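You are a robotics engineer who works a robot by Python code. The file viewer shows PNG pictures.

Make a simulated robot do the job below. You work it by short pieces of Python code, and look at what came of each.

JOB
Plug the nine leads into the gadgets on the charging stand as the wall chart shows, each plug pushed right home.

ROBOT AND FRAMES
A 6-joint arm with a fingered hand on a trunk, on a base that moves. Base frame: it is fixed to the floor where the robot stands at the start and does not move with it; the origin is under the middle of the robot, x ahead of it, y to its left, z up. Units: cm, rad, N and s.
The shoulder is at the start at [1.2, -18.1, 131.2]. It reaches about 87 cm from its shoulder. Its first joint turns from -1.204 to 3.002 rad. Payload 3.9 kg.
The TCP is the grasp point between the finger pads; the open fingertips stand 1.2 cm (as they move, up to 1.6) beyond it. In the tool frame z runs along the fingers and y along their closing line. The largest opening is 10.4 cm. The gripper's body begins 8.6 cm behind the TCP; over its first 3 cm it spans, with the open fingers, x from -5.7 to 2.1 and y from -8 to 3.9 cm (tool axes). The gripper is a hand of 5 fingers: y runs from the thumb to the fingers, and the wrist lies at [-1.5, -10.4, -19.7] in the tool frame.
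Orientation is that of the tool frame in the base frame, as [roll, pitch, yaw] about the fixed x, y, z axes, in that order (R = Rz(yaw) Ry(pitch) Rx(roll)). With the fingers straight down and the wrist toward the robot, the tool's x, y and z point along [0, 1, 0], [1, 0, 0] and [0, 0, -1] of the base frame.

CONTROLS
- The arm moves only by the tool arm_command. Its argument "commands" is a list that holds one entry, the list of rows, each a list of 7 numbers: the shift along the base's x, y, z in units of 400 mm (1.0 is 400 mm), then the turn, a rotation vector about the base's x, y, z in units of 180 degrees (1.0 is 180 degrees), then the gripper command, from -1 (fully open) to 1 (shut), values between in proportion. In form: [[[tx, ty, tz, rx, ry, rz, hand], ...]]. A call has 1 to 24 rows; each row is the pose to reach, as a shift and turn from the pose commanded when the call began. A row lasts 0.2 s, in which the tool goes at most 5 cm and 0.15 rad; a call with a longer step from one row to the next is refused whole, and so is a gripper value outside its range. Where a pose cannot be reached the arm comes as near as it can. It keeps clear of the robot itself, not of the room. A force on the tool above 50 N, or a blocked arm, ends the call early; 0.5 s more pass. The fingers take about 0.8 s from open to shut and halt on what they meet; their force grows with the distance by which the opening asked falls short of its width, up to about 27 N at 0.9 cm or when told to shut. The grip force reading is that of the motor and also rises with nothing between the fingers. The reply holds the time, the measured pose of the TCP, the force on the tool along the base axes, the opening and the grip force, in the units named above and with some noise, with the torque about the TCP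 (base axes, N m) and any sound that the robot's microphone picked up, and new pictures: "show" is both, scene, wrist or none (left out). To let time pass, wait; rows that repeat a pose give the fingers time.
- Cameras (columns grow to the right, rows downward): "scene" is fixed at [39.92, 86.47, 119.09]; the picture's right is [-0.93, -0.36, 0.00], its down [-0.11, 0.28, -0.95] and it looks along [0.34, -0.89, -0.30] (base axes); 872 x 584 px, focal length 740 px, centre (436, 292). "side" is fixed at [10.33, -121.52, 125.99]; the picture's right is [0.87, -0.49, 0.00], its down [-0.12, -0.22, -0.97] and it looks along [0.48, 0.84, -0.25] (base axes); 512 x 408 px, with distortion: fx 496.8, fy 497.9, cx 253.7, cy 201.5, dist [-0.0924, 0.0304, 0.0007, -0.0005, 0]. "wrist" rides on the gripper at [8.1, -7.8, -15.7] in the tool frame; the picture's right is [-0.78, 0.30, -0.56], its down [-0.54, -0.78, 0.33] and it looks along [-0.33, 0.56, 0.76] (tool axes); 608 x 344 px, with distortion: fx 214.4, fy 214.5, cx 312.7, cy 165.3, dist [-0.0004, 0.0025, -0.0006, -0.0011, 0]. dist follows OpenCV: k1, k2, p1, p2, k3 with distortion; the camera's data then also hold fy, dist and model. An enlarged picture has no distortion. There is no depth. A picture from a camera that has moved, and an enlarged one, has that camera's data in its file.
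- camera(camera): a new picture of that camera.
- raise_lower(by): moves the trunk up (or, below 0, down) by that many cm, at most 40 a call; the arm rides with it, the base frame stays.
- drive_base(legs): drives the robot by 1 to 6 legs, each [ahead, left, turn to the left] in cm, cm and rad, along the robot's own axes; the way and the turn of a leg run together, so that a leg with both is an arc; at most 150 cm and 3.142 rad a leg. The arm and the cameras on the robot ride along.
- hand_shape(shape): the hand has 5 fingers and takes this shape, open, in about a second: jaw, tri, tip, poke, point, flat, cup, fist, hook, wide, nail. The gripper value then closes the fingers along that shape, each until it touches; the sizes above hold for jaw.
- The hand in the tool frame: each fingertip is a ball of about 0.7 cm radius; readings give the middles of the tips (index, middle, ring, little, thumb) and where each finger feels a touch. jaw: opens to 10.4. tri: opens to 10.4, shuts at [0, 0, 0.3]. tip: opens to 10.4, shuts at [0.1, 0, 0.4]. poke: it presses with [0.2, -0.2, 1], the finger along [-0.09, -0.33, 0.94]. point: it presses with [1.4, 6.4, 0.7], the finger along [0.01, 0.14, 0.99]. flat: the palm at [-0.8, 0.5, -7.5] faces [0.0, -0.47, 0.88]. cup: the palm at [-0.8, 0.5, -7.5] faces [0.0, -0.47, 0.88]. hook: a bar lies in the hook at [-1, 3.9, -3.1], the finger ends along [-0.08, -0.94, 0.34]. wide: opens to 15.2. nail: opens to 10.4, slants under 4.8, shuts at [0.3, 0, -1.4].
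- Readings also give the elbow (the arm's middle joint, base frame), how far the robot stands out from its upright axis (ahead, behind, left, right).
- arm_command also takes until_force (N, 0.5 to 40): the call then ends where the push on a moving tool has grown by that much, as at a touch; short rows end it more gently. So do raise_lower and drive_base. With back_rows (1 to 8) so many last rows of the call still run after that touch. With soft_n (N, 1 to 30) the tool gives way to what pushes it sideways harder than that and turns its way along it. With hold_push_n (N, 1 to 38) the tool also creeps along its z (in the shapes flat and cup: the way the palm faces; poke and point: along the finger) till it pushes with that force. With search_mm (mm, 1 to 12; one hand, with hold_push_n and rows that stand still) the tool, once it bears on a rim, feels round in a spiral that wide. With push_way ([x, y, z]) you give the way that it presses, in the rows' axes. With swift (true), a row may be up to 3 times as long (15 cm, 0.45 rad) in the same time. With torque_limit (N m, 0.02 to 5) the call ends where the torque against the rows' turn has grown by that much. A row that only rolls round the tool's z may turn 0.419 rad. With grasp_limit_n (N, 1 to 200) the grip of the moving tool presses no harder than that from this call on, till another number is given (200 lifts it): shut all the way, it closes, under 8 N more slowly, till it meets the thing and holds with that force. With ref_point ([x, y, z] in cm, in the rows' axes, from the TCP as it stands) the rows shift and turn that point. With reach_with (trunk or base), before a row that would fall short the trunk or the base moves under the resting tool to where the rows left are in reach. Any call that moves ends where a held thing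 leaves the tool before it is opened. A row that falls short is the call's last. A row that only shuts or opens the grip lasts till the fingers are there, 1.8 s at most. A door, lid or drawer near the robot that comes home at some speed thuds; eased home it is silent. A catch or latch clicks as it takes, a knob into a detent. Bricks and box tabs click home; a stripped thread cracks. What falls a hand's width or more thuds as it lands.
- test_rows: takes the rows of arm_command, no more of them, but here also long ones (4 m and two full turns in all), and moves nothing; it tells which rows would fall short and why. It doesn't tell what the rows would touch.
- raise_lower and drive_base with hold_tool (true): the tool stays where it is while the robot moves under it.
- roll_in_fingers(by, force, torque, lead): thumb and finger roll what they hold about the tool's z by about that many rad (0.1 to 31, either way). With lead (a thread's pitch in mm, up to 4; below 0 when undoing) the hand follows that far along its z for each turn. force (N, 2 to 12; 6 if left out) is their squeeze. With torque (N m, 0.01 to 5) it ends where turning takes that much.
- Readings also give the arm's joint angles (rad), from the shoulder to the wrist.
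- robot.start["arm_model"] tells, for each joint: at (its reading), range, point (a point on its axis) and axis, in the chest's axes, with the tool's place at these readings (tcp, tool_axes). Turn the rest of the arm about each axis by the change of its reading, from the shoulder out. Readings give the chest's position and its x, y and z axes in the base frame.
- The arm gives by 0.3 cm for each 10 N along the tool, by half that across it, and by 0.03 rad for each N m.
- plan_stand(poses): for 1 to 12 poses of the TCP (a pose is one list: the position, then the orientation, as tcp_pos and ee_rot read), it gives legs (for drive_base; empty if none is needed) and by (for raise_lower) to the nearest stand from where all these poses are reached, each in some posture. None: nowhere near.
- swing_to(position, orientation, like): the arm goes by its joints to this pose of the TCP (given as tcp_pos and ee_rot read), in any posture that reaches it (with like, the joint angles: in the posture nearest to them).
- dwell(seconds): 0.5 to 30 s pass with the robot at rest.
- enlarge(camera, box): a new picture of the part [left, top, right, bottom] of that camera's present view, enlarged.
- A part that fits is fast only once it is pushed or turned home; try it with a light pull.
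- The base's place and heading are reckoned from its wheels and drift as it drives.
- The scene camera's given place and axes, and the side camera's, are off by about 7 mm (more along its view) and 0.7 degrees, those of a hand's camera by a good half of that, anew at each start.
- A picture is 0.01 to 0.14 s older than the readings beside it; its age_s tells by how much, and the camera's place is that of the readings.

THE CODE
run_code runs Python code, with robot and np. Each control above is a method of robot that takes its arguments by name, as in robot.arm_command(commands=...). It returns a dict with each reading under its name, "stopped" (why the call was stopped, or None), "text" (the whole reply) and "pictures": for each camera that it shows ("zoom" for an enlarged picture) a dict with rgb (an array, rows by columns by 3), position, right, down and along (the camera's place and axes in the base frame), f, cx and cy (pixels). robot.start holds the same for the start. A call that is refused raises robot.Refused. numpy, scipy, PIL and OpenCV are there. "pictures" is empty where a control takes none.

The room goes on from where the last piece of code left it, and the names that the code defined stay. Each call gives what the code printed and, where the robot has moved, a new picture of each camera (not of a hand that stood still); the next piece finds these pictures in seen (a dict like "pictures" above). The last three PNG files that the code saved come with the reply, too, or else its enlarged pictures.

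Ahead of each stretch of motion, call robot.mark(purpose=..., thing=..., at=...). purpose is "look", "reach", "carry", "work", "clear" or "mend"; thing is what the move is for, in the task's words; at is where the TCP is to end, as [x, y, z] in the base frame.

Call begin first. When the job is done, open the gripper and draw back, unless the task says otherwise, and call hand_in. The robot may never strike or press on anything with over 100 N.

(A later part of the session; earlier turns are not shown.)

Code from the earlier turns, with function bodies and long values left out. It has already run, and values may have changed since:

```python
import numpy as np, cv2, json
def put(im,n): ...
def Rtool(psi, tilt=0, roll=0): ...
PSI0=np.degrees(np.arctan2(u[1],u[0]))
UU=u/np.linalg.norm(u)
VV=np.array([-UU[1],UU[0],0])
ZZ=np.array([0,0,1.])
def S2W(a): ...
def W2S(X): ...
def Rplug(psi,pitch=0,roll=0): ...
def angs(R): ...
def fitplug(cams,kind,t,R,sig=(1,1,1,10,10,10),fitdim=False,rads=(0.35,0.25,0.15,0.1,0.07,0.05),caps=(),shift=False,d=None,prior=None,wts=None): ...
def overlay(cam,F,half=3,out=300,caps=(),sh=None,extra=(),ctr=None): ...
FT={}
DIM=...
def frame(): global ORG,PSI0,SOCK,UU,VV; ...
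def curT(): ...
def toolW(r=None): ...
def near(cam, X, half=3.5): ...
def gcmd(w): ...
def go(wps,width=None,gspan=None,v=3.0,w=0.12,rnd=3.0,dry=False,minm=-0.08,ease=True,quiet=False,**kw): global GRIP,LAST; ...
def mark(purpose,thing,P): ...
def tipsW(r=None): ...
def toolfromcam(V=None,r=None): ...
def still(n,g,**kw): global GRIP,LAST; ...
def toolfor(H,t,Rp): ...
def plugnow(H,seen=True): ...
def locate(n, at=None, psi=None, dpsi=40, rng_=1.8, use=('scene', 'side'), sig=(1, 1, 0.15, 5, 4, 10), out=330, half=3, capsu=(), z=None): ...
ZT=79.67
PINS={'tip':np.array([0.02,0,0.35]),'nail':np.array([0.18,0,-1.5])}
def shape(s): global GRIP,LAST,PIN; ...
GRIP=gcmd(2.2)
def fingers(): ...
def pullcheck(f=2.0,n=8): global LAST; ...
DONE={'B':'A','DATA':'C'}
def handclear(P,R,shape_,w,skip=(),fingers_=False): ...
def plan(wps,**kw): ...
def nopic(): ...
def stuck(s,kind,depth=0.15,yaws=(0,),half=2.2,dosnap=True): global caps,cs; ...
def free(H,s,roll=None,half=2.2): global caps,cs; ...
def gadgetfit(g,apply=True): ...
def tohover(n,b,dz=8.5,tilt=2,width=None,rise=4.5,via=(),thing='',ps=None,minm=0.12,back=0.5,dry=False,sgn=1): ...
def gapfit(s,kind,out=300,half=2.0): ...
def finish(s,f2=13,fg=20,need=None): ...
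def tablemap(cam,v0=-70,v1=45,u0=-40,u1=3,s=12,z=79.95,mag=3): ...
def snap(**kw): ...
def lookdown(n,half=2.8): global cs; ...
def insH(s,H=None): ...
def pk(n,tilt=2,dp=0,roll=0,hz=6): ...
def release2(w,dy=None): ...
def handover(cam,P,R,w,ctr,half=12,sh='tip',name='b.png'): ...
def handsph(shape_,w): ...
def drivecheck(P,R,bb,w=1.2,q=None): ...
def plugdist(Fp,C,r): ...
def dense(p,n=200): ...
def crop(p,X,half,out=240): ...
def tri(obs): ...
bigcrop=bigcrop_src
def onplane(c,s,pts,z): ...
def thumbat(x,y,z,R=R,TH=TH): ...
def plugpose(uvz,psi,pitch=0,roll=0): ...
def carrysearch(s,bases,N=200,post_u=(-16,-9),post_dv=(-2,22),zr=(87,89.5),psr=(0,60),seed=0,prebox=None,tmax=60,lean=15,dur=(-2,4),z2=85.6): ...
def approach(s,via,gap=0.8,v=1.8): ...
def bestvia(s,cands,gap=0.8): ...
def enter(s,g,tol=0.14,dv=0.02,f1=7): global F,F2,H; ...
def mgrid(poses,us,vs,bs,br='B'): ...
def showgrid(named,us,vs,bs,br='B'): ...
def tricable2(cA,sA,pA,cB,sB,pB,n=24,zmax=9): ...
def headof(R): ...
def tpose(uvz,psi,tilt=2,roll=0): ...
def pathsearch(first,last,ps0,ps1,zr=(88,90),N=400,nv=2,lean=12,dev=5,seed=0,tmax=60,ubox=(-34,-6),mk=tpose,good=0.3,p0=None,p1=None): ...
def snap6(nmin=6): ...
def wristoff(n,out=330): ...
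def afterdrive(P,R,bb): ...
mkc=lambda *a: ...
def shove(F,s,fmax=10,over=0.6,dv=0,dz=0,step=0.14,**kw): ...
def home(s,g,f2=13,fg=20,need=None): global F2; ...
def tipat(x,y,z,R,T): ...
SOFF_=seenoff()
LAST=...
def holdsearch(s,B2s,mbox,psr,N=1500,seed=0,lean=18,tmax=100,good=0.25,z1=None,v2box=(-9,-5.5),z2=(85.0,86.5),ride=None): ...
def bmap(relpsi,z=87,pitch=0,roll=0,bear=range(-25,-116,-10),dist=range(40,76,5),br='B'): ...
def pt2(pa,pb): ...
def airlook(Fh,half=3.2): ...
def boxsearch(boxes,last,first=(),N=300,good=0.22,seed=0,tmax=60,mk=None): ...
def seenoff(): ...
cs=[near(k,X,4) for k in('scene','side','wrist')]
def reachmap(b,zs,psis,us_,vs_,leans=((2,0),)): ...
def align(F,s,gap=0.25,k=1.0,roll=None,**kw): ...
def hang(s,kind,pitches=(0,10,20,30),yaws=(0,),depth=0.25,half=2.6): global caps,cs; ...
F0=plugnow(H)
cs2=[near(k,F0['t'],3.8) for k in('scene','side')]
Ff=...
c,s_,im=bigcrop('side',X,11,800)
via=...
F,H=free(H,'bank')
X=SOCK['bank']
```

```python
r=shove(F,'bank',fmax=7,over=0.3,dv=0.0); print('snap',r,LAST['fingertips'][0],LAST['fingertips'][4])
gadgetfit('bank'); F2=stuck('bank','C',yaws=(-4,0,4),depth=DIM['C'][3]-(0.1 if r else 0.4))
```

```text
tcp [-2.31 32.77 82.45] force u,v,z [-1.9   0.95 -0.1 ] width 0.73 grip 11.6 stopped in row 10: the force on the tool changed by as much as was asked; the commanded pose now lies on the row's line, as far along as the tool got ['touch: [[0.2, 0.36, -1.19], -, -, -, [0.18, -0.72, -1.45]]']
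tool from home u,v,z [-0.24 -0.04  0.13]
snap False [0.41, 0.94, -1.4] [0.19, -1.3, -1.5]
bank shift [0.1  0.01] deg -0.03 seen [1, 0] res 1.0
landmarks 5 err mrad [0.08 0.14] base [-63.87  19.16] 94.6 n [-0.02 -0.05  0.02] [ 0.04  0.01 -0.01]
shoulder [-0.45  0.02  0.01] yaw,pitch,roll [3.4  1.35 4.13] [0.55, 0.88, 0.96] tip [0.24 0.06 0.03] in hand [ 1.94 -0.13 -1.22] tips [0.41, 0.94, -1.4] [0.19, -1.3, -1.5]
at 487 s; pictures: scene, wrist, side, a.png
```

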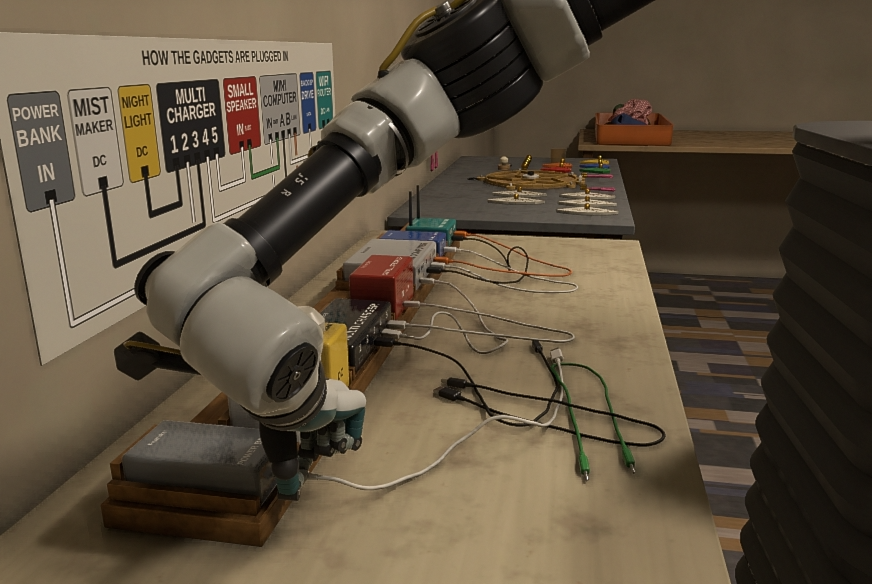

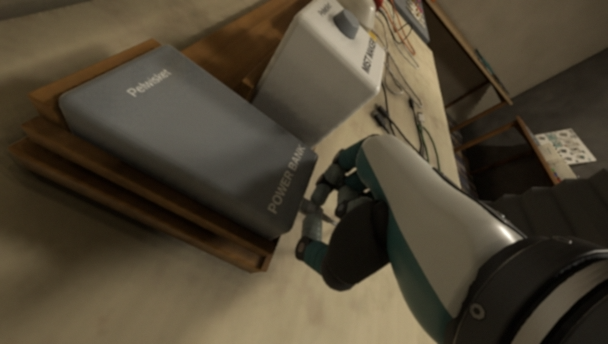

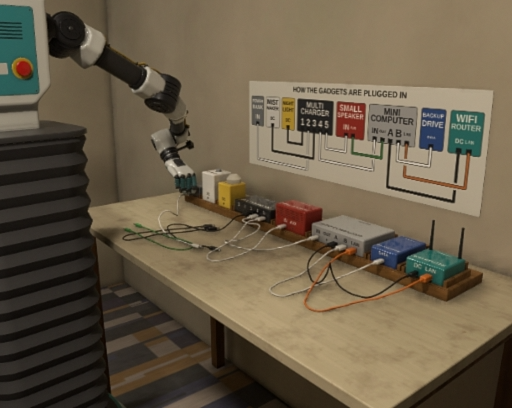

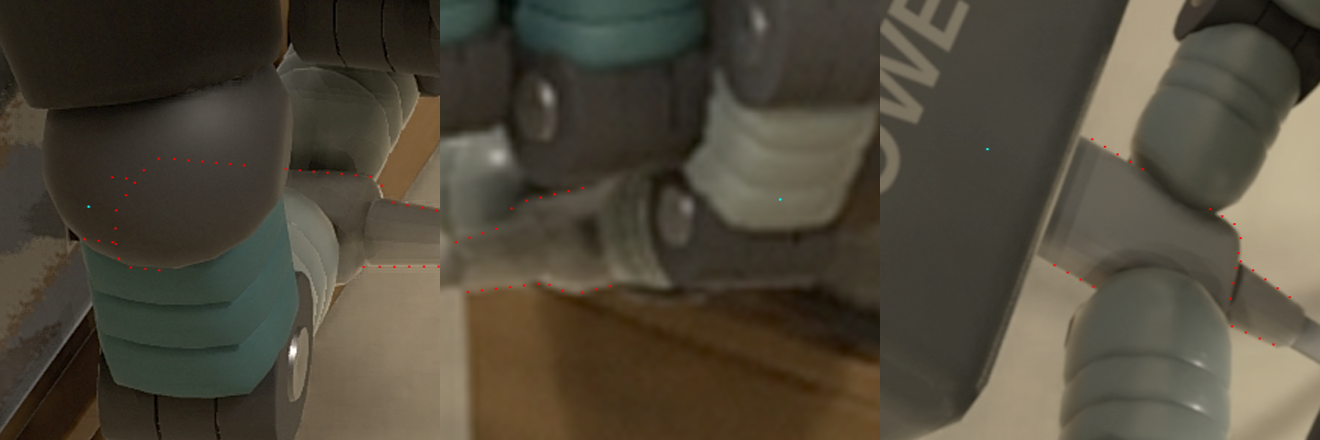

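```python
def stroke(s,fmax=13,fg=13.5,rot=(0,0,0),shift=(0,0),far=1.3,step=0.13,nr=4):
    global LAST
    Rs,_=curT(); ref=Rs.T@(SOCK[s]-toolfromcam()[0]); rows=[]
    rv=Rs.T@(ZZ*rot[0]-VV*rot[1]+UU*rot[2])/180; d=VV*shift[0]+ZZ*shift[1]
    for i,x in enumerate(np.arange(step,far+0.01,step)):
        a=min(1,(i+1)/nr); rows.append([*(Rs.T@(d*a+UU*x)/40).tolist(),*(rv*a).tolist(),GRIP])
    LAST=robot.arm_command(commands=[rows],until_force=fmax,ref_point=ref.tolist(),grasp_limit_n=fg)
    f=Rs@np.array(LAST['ft_force'])
    print('tcp',W2S(toolW()[0]),'force u,v,z',np.array([f@UU,f@VV,f[2]]),'moment',LAST['moment'],'width',LAST['gripper_width'],'grip',LAST['finger_force'],LAST['stopped'],[l for l in LAST['text'].split('\n') if l.startswith(('heard','touch'))],LAST['fingertips'][0],LAST['fingertips'][4])
    return 'snap' in LAST['text']
r=stroke('bank',14,13.5,rot=(-6,0,-2),shift=(0.08,0),far=1.2); print('snap',r)
F2=stuck('bank','C',yaws=(-4,0,4,10),depth=DIM['C'][3]-(0.08 if r else 0.35))
```

```text
tcp [-1.69 32.94 82.44] force u,v,z [-14.58  -3.7    1.3 ] moment [0.08, -0.16, -0.03] width 0.66 grip 13.9 None ['touch: [[0.63, 0.41, -1.29], -, -, -, [0.14, -0.73, -1.3]]', 'heard: snap'] [0.59, 0.96, -1.39] [0.19, -1.3, -1.5]
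snap True
landmarks 5 err mrad [0.49 0.74] base [-63.88  19.14] 94.6 n [ 0.04 -0.05  0.03] [-0.04 -0.08  0.03]
shoulder [-0.02  0.12  0.01] yaw,pitch,roll [0.04 1.44 2.24] [0.69, 0.81, 0.88] tip [0.67 0.12 0.03] in hand [ 1.68 -0.2  -1.27] tips [0.59, 0.96, -1.39] [0.19, -1.3, -1.5]
at 489 s; pictures: scene, wrist, side, a.png
```

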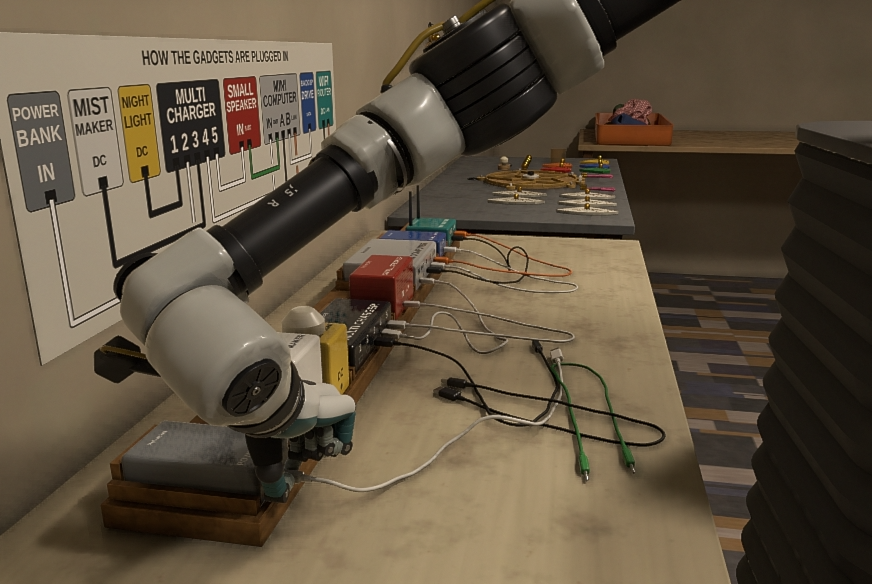

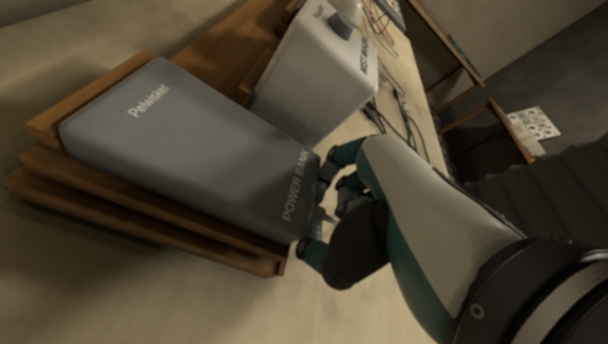

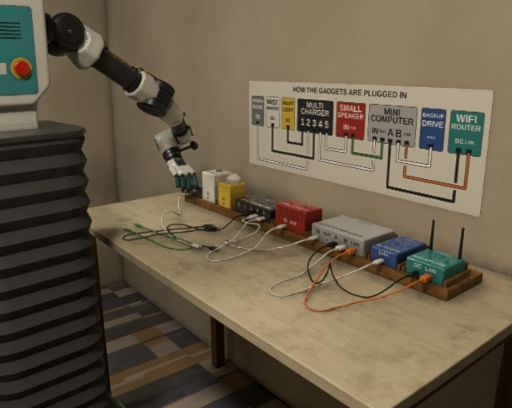

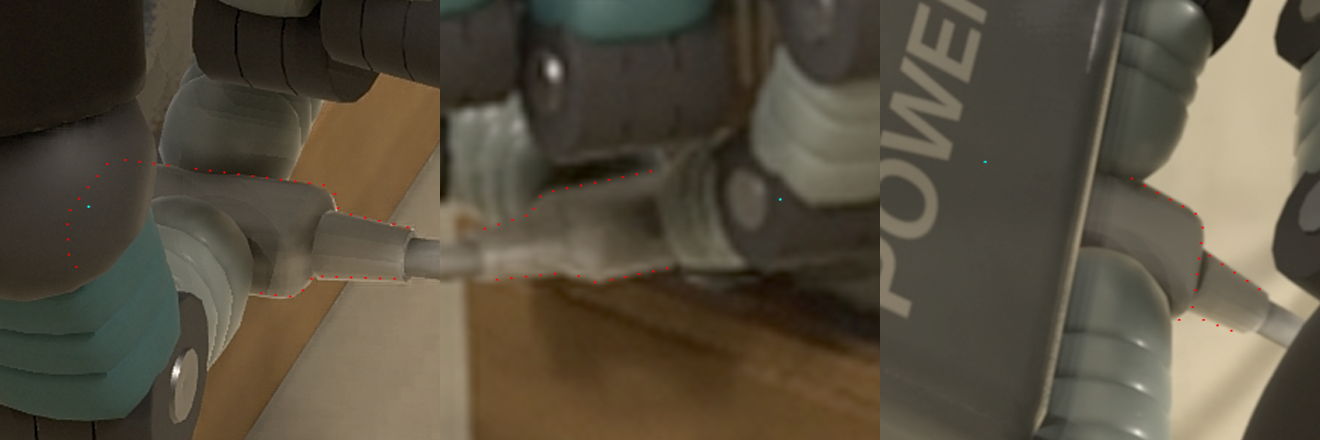

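```python
pullcheck(2.0,8); gadgetfit('bank'); F2=stuck('bank','C',yaws=(0,),depth=0.62); DONE['bank']='C'
ims=locate('k2B',at=(-11.3,3.2),psi=-10,dpsi=25,half=4,out=400)+locate('k2A',at=(-11,6.5),psi=-40,dpsi=25,half=4,out=400)
put(np.vstack([np.hstack(ims[:2]),np.hstack(ims[2:])]),'b.png')
put(np.vstack([tablemap('scene',-20,40,-38,3,15),tablemap('side',-20,40,-38,3,15)]),'c.png')
```

```text
pull: came back 0.48 force u 1.5 None ['mean force: [0.54, -2.54, 0.0]']
bank shift [0.1  0.01] deg -0.03 seen [0, 0] res 0.0
landmarks 4 err mrad [0.47 1.11] base [-63.88  19.16] 94.5 n [ 0.02 -0.13  0.06] [0.04 0.   0.22]
shoulder [-0.08  0.24  0.04] yaw,pitch,roll [-1.11  1.82  1.83] [0.66, 0.86, 0.89] tip [0.61 0.22 0.06] in hand [ 2.03 -0.3  -1.29] tips [0.59, 0.96, -1.39] [0.48, -1.38, -1.4]
k2B [-10.41   3.45  80.17] [-16.23  -3.22   0.58] [0.98, 0.93] 17.0
k2A [-10.13   6.24  80.12] [-28.94  -0.37  -0.57] [0.92, 0.82] 15.2
at 491 s; pictures: scene, wrist, side, a.png, b.png, c.png
```

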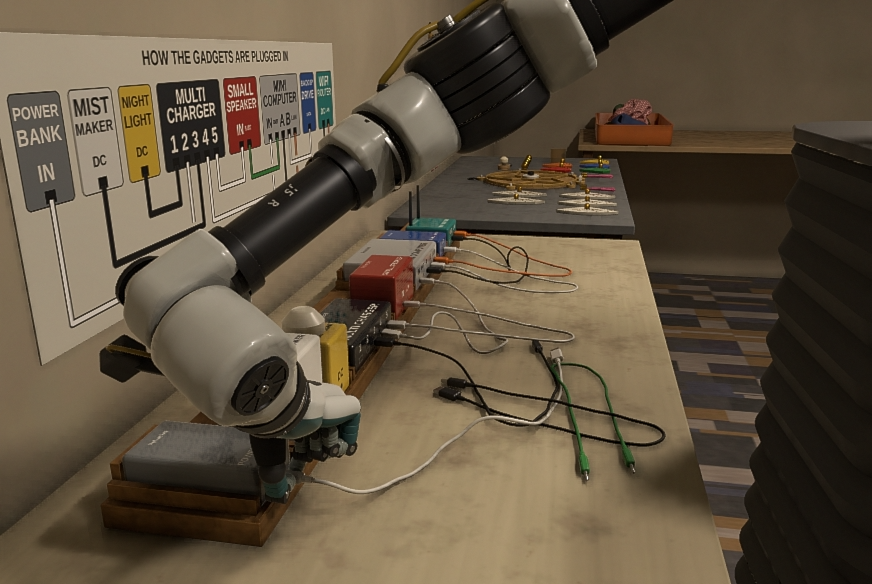

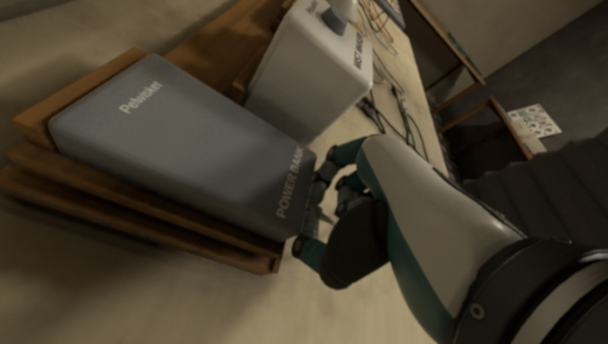

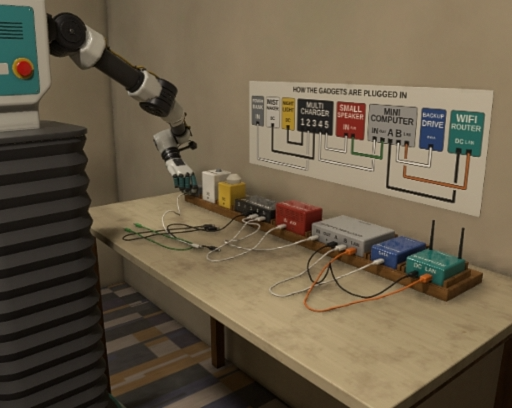

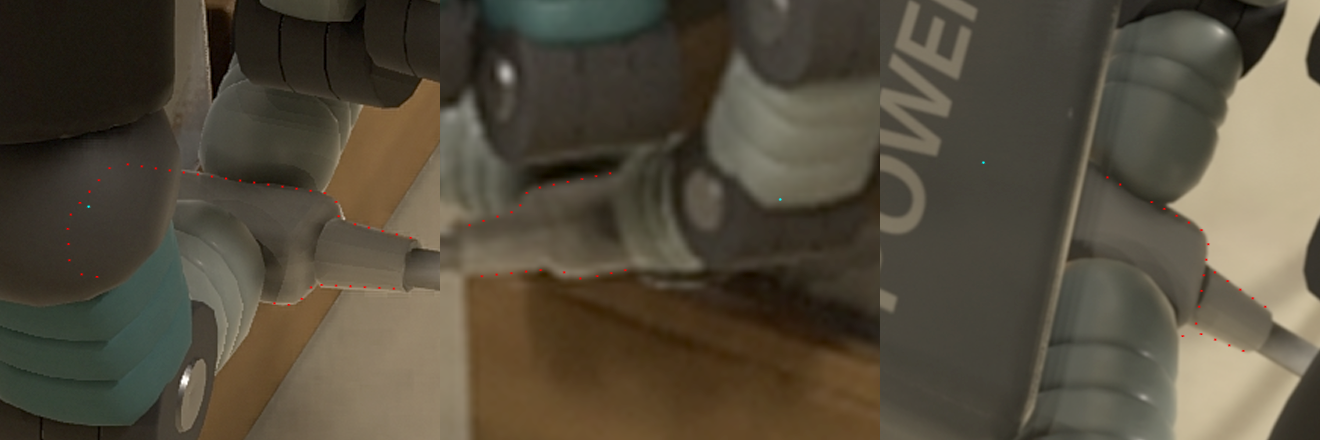

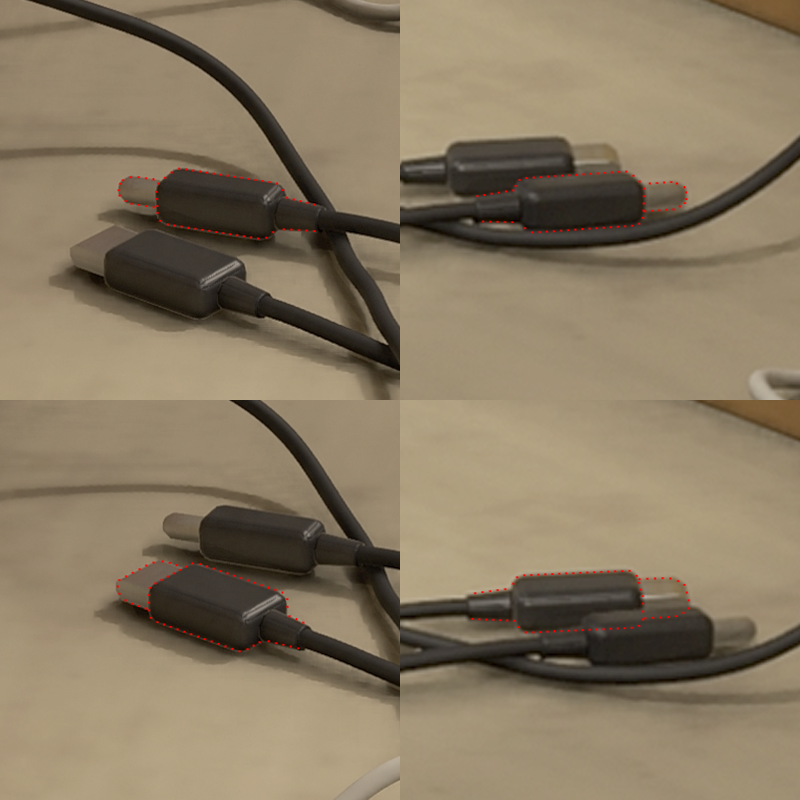

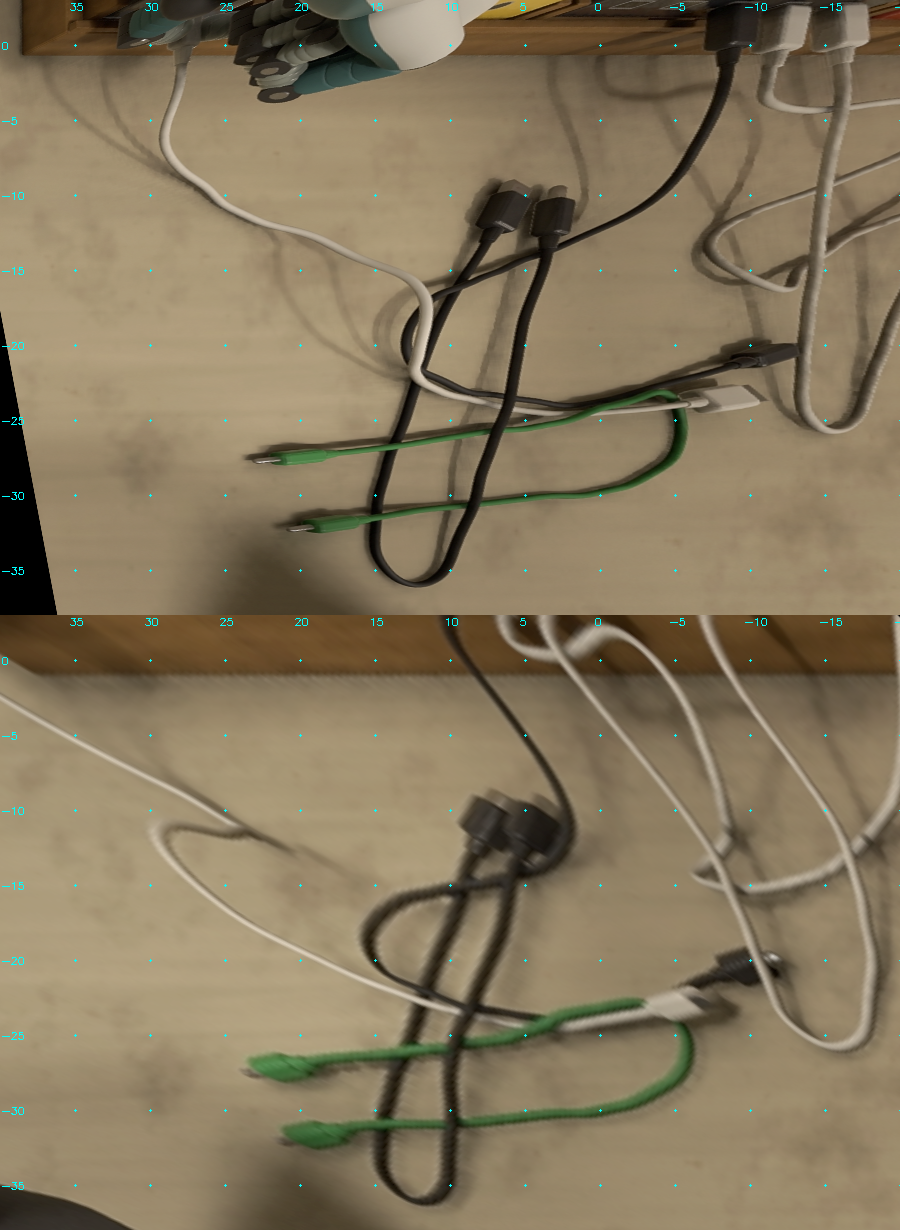

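```python
PIN=PINS['tip']
def Hnom(kind,tilt,gb=1.7,dz=0.35,sh='tip'):
    R=Rtool(PSI0,tilt); Rp=Rplug(PSI0); t=R.T@(UU*gb-ZZ*dz)+PINS[sh]; return dict(t=t,R=R.T@Rp,kind=kind)
for s in('light','mist'):
    for tilt in(2,6,10):
        Hn=Hnom('D',tilt,1.7,0.3); print(s,tilt,[handclear(*toolfor(Hn,SOCK[s]+UU*x,Rplug(PSI0)),'tip',0.8) for x in(-0.55,0.1)])
D0=dict(DONE); DONE['c1']='A'
for gb in(1.7,2.1):
    Hn=Hnom('A',2,gb,0.38)
    for w_ in(1.2,1.75): print('c2',gb,w_,[handclear(*toolfor(Hn,SOCK['c2']+UU*x,Rplug(PSI0)),'tip',w_,fingers_=True) for x in(-0.55,0.0)])
DONE.clear(); DONE.update(D0)
Gs=showgrid({'k2B':pk('k2B',6),'light':insH('light',Hnom('D',6)),'k2A':pk('k2A',2),'c1':insH('c1',Hnom('A',2))},(-64,-67,-70),range(-4,30,3),(69,77,86))
PIN=PINS['nail']; nopic()
```

```text
light 2 [(0.81, 3, [0.4, -2.9, -6.3]), (0.19, 3, [0.4, -2.9, -6.3])]
light 6 [(1.26, 3, [0.4, -2.9, -6.3]), (0.62, 3, [0.3, -2.5, -5.0])]
light 10 [(1.5, 3, [0.0, -1.2, 0.3]), (0.85, 3, [0.0, -1.2, 0.3])]
mist 2 [(0.58, 1, [0.6, -3.2, -7.7]), (-0.07, 1, [0.6, -3.2, -7.7])]
mist 6 [(1.14, 1, [0.6, -3.2, -7.7]), (0.49, 1, [0.6, -3.2, -7.7])]
mist 10 [(1.5, 1, [0.0, -1.2, 0.3]), (0.85, 1, [0.0, -1.2, 0.3])]
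c2 1.7 1.2 [(0.11, 26, [0.0, -1.4, 0.3]), (0.11, 26, [0.0, -1.4, 0.3])]
c2 1.7 1.75 [(-0.16, 26, [0.0, -1.7, 0.3]), (-0.16, 26, [0.0, -1.7, 0.3])]
c2 2.1 1.2 [(0.13, 26, [0.0, -1.4, 0.3]), (0.11, 26, [0.0, -1.4, 0.3])]
c2 2.1 1.75 [(-0.14, 26, [0.0, -1.7, 0.3]), (-0.16, 26, [0.0, -1.7, 0.3])]
v          -4    -1     2     5     8    11    14    17    20    23    26    29
-64  69 k2B       .     .  0.01  0.11  0.22  0.32  0.38     .     .     .     .     .
-64  69 light     .     .     .     .  0.02  0.10  0.17  0.26  0.37  0.47     .     .
-64  69 k2A       .     .     .  0.03  0.12  0.22  0.31  0.40     .     .     .     .
-64  69 c1        .  0.01  0.07  0.13  0.21  0.31  0.42  0.31     .     .     .     .
-64  77 k2B    0.05  0.14  0.26  0.34  0.23     .     .     .     .     .     .     .
-64  77 light     .     .  0.07  0.13  0.20  0.30  0.40  0.26     .     .     .     .
-64  77 k2A    0.01  0.08  0.17  0.27  0.35  0.19     .     .     .     .     .     .
-64  77 c1     0.10  0.16  0.25  0.35  0.41     .     .     .     .     .     .     .
-64  86 k2B    0.31  0.36     .     .     .     .     .     .     .     .     .     .
-64  86 light  0.12  0.18  0.27  0.36  0.34     .     .     .     .     .     .     .
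-64  86 k2A    0.26  0.33  0.31     .     .     .     .     .     .     .     .     .
-64  86 c1     0.32  0.41  0.02     .     .     .     .     .     .     .     .     .
-67  69 k2B       .     .  0.03  0.12  0.22  0.33  0.41     .     .     .     .     .
-67  69 light     .     .     .     .     .  0.06  0.16  0.27  0.37  0.47  0.38     .
-67  69 k2A       .     .     .  0.03  0.11  0.20  0.30  0.38  0.25     .     .     .
-67  69 c1        .     .  0.03  0.13  0.22  0.31  0.41  0.50  0.27     .     .     .
-67  77 k2B    0.07  0.15  0.27  0.35  0.30     .     .     .     .     .     .     .
-67  77 light     .     .  0.03  0.14  0.22  0.30  0.40  0.43  0.01     .     .     .
-67  77 k2A    0.02  0.07  0.15  0.26  0.34  0.36     .     .     .     .     .     .
-67  77 c1     0.11  0.18  0.25  0.35  0.44  0.30     .     .     .     .     .     .
-67  86 k2B    0.33  0.39     .     .     .     .     .     .     .     .     .     .
-67  86 light  0.11  0.21  0.28  0.37  0.46  0.13     .     .     .     .     .     .
-67  86 k2A    0.24  0.32  0.40     .     .     .     .     .     .     .     .     .
-67  86 c1     0.32  0.41  0.33     .     .     .     .     .     .     .     .     .
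-70  69 k2B       .  0.00  0.05  0.13  0.22  0.33  0.41  0.30     .     .     .     .
-70  69 light     .     .     .     .     .     .  0.08  0.18  0.28  0.38  0.48  0.38
-70  69 k2A       .     .     .  0.04  0.10  0.17  0.27  0.36  0.43  0.24     .     .
-70  69 c1        .     .     .  0.03  0.13  0.24  0.34  0.44  0.45  0.34  0.15     .
-70  77 k2B    0.08  0.16  0.26  0.36  0.41     .     .     .     .     .     .     .
-70  77 light     .     .     .  0.04  0.17  0.28  0.40  0.50  0.37  0.03     .     .
-70  77 k2A    0.03  0.08  0.14  0.23  0.33  0.39  0.26     .     .     .     .     .
-70  77 c1        .  0.11  0.23  0.34  0.41  0.43  0.30     .     .     .     .     .
-70  86 k2B    0.34  0.41  0.09     .     .     .     .     .     .     .     .     .
-70  86 light     .  0.12  0.25  0.33  0.39  0.37  0.05     .     .     .     .     .
-70  86 k2A    0.21  0.31  0.38  0.29     .     .     .     .     .     .     .     .
-70  86 c1     0.20  0.28  0.34  0.29     .     .     .     .     .     .     .     .
at 491 s; pictures: z.png
```

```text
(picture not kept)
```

```python
P,R=toolW(); mark('clear','lead in the power bank',P+ZZ*4.5-UU*1.2)
release2(1.9)
PIN=PINS['nail']
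tohover('k2B',(-66.5,7.5,77),dz=8.0,tilt=4,rise=4.2,back=1.5,thing='black lead\'s barrel plug for the night light')
shape('tip'); snap(); wristoff('k2B')
gadgetfit('bank'); put(np.hstack(gapfit('bank','C',400)),'b.png')
X=S2W([-12,3,80.3]); ims=[bigcrop(k,X,4.5,600)[2] for k in('scene','wrist')]; put(np.hstack(ims),'a.png')
```

```text
tcp [-2.26 33.32 82.47] force u,v,z [-0.25  0.43 -0.2 ] width 1.99 grip 0.0 None []
tips [0.32, 1.7, -1.41] [0.33, -1.81, -1.48]
hover offsets 0 0 0
   rows 8 margin 0.21 at 2 arm clear 13.7 hand clear (0.3, 25, [0.2, 1.7, -1.4]) at 0 end q [-0.81  1.41  1.46 -1.74  1.39 -0.02]
   off target [-0.05 -0.03 -0.02] [ 0.07 -0.18  0.19]
{'clock': 496.3, 'stopped': None, 'tcp_pos': [67.74, 5.22, 87.01], 'ft_force': [0.3, 0.5, 0.5], 'moment': [0.02, 0.03, 0.03], 'gripper_width': 1.99, 'finger_force': 0.0, 'joint angles': [-0.829, 1.428, 0.0, 1.473, -1.721, 1.375, -0.007]} tips [0.32, 1.7, -1.41] [0.33, -1.81, -1.48]
base [-66.25   7.81] 77.2
landmarks 5 err mrad [0.1  0.14] base [-66.31   7.5 ] 77.1 n [ 0. -0. -0.] [-0.01  0.   -0.01]
  wrist sees k2B off [-0.01 -0.1   0.  ] 0.8 [0.79]
bank shift [0.03 0.1 ] deg -0.07 seen [3, 0] res 1.7
bank shoulder [-0.05  0.06  0.01] [-3.92  1.43  0.13] [1.0, 0.74]
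at 506 s; pictures: scene, wrist, side, b.png, a.png
```

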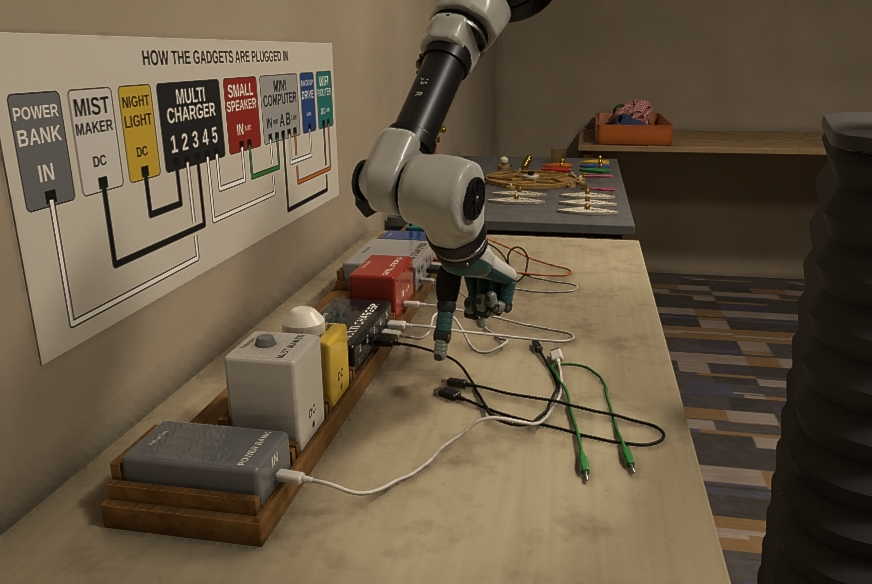

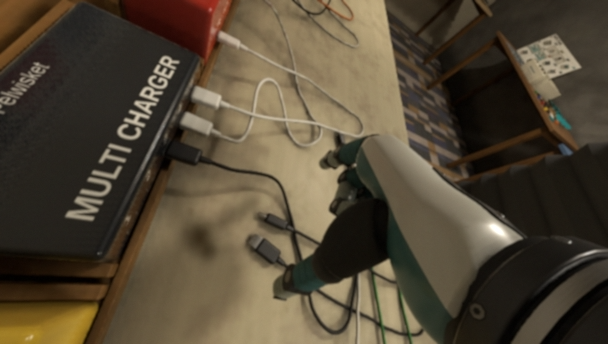

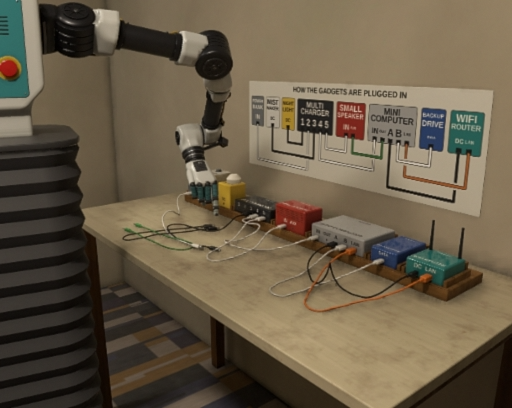

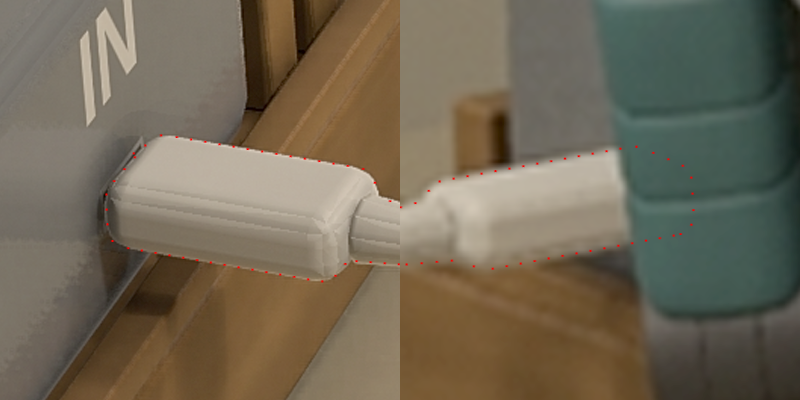

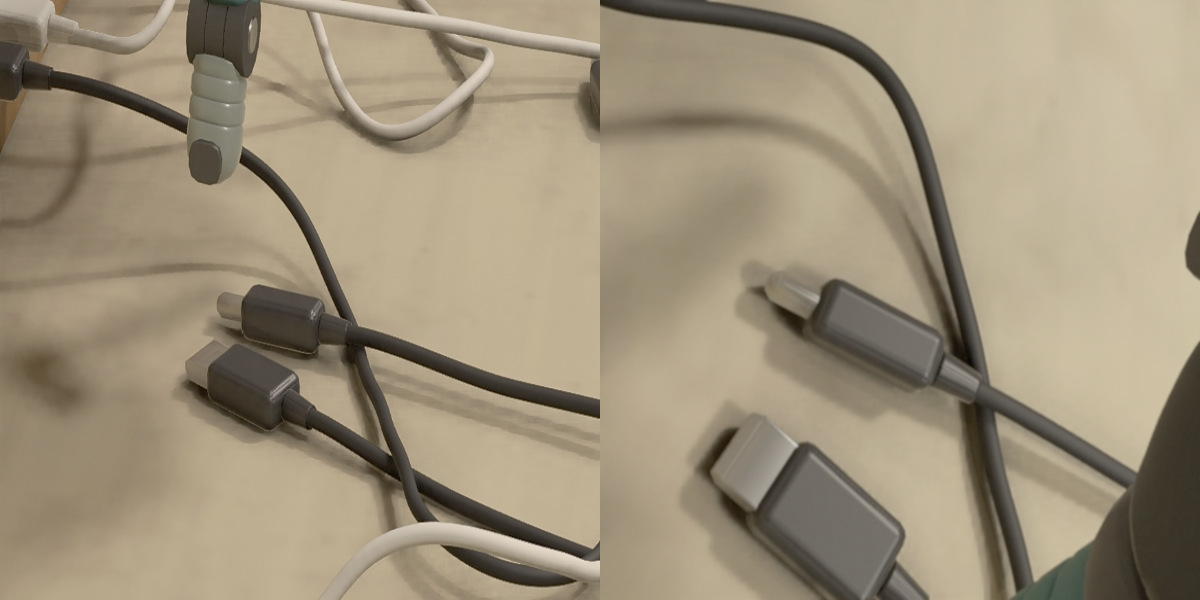

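```python
cA,sA,_=bigcrop('scene',X,4.5,600); cB,sB,_=bigcrop('wrist',X,4.5,600)
pA=[(268,172),(293,205),(320,262),(343,315),(365,380),(385,428)]; pB=[(130,18),(250,47),(300,105),(335,210),(365,320),(385,420),(405,520),(422,590)]
C=tricable2(cA,np.array(sA),pA,cB,np.array(sB),pB,n=12)
ims=locate('k2B',use=('scene','wrist'),dpsi=5,rng_=0.6,capsu=fingers())+locate('k2A',use=('scene','wrist'),dpsi=5,rng_=0.6,capsu=fingers())
FB=FT['k2B']; Rp=Rplug(angs(FB['R'])[0]); o=np.r_[FB['t'][:2],ZT]
print(((C-o)@Rp).round(2))
FA=FT['k2A']; print([((FA['t']+FA['R']@np.array(p)-o)@Rp).round(2) for p in([0.92,-0.6,0],[0,-0.78,0],[-2.5,-0.78,0])])
put(np.hstack(ims),'a.png')
```

```text
k2B [-10.39   3.34  80.12] [-15.04  -2.53   2.23] [1.0, 0.78] 16.7
k2A [-10.11   6.12  80.04] [-28.79  -0.26   1.21] [0.98, 0.83] 17.7
[[ 1.01 -3.74  1.9 ]
 [ 0.43 -3.75  1.54]
 [-0.06 -3.71  1.14]
 [-0.43 -3.74  0.66]
 [-0.8  -3.74  0.18]
 [-1.52 -2.95  0.1 ]
 [-2.28 -2.    0.1 ]
 [-3.03 -0.97  0.14]
 [-3.92  0.47  0.38]
 [-4.55  1.33  0.34]
 [-5.06  1.84  0.14]
 [-5.72  2.58  0.1 ]]
[array([0.3 , 1.96, 0.35]), array([-0.63,  2.01,  0.35]), array([-3.06,  2.6 ,  0.37])]
at 511 s; pictures: a.png
```

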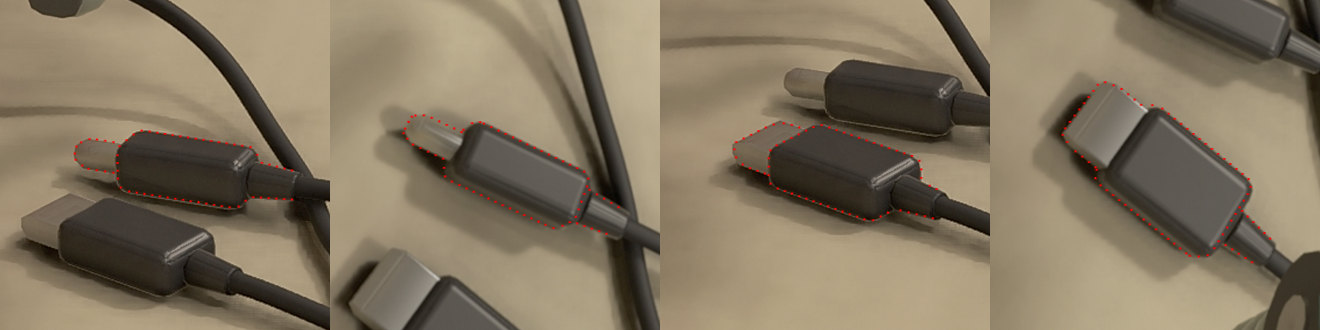

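```python
def pose_on(n,gb,tilt,dz,dy=0,dpsi=0,roll=0,hz0=0.8):
    F=FT[n]; ps=angs(F['R'])[0]; t0=F['t'].copy(); t0[2]=ZT+hz0; h=Rplug(ps)[:,0]; R=Rtool(ps+dpsi,tilt,roll)
    return t0-h*gb-R@PIN-seenoff()+R[:,1]*dy+ZZ*dz,R
wps=[pose_on('k2B',1.0,6,5.5,roll=-1),pose_on('k2B',1.0,6,1.7,roll=-1)]
m,ac,hc=plan(wps,w=1.35)
go(wps,width=1.35,gspan=(0,0.8),v=1.0,w=0.1,rnd=1.0,quiet=True)
snap(); ims=locate('k2B',use=('scene','wrist'),dpsi=5,rng_=0.6,capsu=fingers()); lookdown('k2B'); print(LAST['fingertips'][0],LAST['fingertips'][4])
```

```text
rows 5 margin 0.37 at 0 arm clear 7.7 hand clear (4.19, -1, [0.1, 2.8, -2.1]) at 4 end q [-0.54  1.13  1.34 -2.08  1.59 -0.11]
   off target [-0.04  0.08 -0.  ] [ 0.11 -0.03 -0.04]
landmarks 8 err mrad [0.13 0.4 ] base [-66.25   7.61] 77.1 n [-0.01 -0.01 -0.04] [-0.05 -0.04  0.05]
k2B [-10.39   3.35  80.13] [-14.89  -2.39   2.39] [0.94, 0.94] 13.9
landmarks 8 err mrad [0.1  0.26] base [-66.23   7.64] 77.1 n [-0.01 -0.01 -0.03] [-0.04 -0.03  0.03]
   tips along, across, over table [-0.86 -0.74  2.77 -0.99  0.97  2.79]
[0.19, 0.73, 0.15] [0.06, -0.98, 0.09]
at 515 s; pictures: scene, wrist, side, a.png
```

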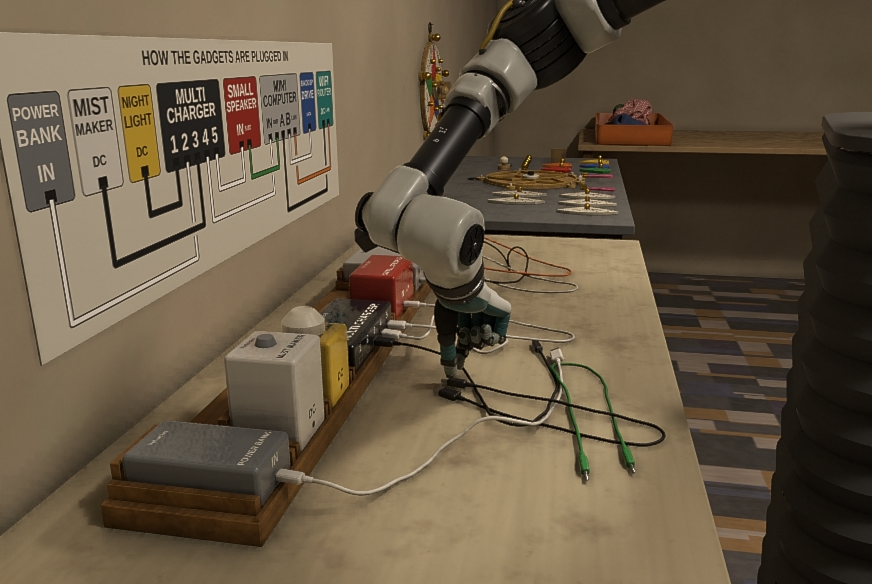

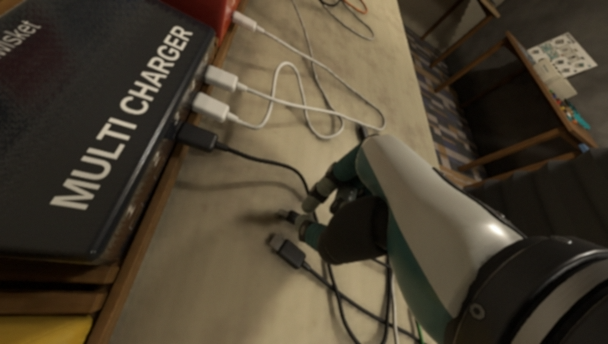

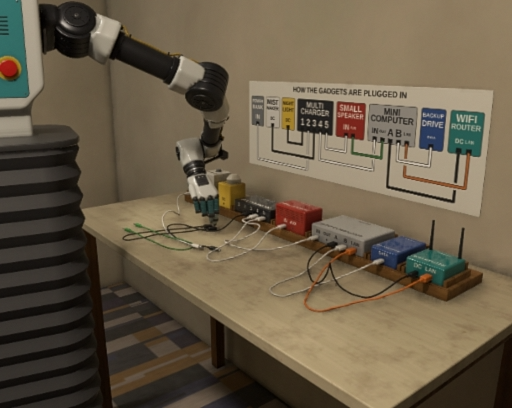

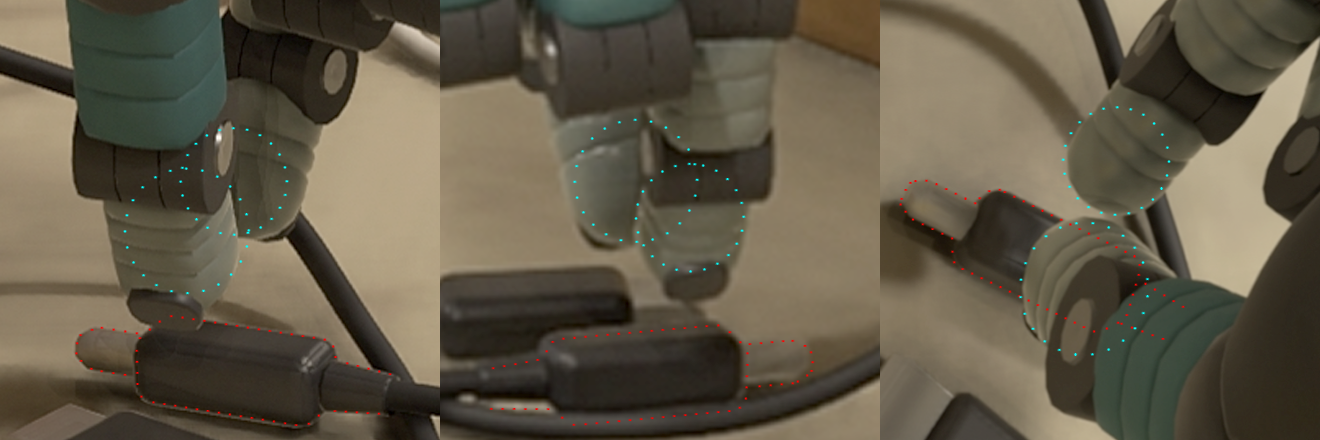

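```python
print(GRIP, LAST['text'])
r=robot.camera(camera='wrist'); print(r['text'][:600]); nopic()
```

```text
0.7403846153846154 clock: 514.9
tcp_pos: [68.53, 5.24, 82.9]
ee_rot: [3.126, -0.105, -0.132]
ft_force: [0.6, 0.7, 0.0]
moment: [-0.01, -0.01, 0.04]
gripper_width: 1.32
finger_force: 0.1
shape: tip
fingertips: [[0.19, 0.73, 0.15], [-0.9, -0.37, -4.99], [-2.53, -0.74, -5.71], [-3.61, -0.77, -6.35], [0.06, -0.98, 0.09]]
joint angles: [-0.555, 1.145, 0.0, 1.358, -2.072, 1.583, -0.098]
elbow: [61.54, -6.54, 122.27]
joints allow a turn about the tool's z of: [1.92, -1.571]
trunk travel left (down, up): [-45.6, 0.1]
robot x, y, heading: [13.76, 1.94, 1.476]
stands out: [28.4, 30.6, 28.4, 61.4]
chest position: [14.11, -1.47, 135.15]
chest axes: [[0.0949, 0.9955, 0.0007], [-0.9955, 0.0949, 0.0043], [0.0042, -0.0011, 1.0]]
taken
at 515 s; pictures: z.png
```

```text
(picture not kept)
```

```python
still(3,gcmd(1.75)); nopic()
```

```text
{'clock': 515.8, 'stopped': None, 'tcp_pos': [68.54, 5.25, 82.91], 'ft_force': [-0.1, 0.9, 0.4], 'moment': [0.04, -0.01, 0.0], 'gripper_width': 1.57, 'finger_force': 0.1, 'joint angles': [-0.555, 1.145, 0.0, 1.36, -2.07, 1.583, -0.098]} tips [0.14, 1.59, 0.4] [-0.02, -1.61, 0.35]
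    ['mean force: [0.0, -0.2, 0.18]', "joints allow a turn about the tool's z of: [1.92, -1.571]"]
at 516 s; pictures: scene, wrist, side, z.png
```

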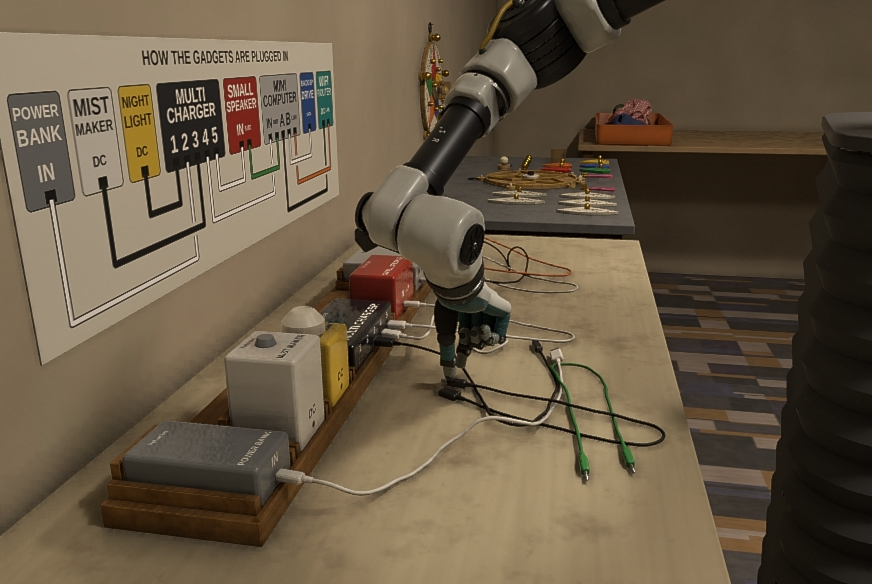

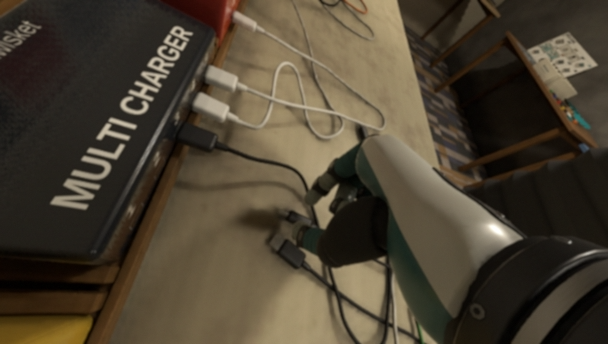

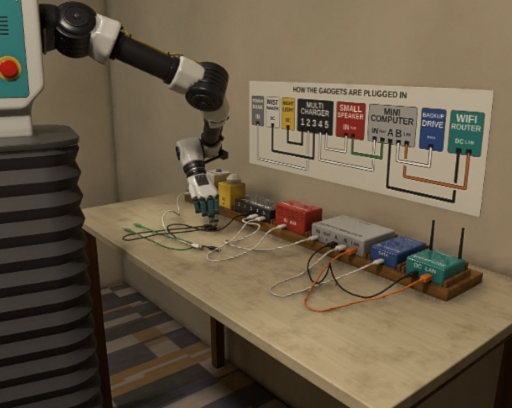

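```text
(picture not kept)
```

```python
def settle(push=4):
    global LAST
    for i in range(3):
        LAST=robot.arm_command(commands=[[[0,0,0,0,0,0,GRIP]]*(4 if i==0 else 3)],hold_push_n=push,push_way=[0,0,-1])
        tz=(tipsW()[[0,4]]+SOFF_)[:,2]-ZT; print('   press',LAST['ft_force'],'tips over table',tz,'touch',LAST.get('touch'),'width',LAST['gripper_width'])
        if LAST['ft_force'][2]>push*0.6: break
    return tz
snap(); SOFF_=seenoff()
wps=[pose_on('k2B',1.0,6,1.2,dy=0.2,dpsi=8,roll=-1),pose_on('k2B',1.0,6,0.12,dy=0.2,dpsi=8,roll=-1),pose_on('k2B',1.65,6,0.08,dy=0.12,dpsi=0,roll=-1)]
go(wps,v=0.5,w=0.06,rnd=0.15,quiet=True,minm=0); print(LAST['ft_force'],LAST.get('touch'))
settle(4); lookdown('k2B')
```

```text
landmarks 8 err mrad [0.09 0.18] base [-66.22   7.65] 77.0 n [-0.   -0.01 -0.02] [-0.03 -0.02  0.02]
   off target [ 0.08 -0.22 -0.02] [-0.21  0.1   0.13]
[0.4, -0.6, 1.8] [None, None, None, None, [-0.47, -1.76, 1.19]]
   press [2.3, -0.7, 5.1] tips over table [0.84 0.91] touch [None, None, None, None, [-0.41, -1.76, 1.11]] width 1.82
landmarks 9 err mrad [0.1  0.21] base [-66.21   7.67] 77.0 n [-0.04 -0.01  0.01] [-0.03  0.03  0.03]
   tips along, across, over table [-1.52 -1.79  0.82 -1.59  1.52  0.88]
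at 519 s; pictures: scene, wrist, side, a.png
```

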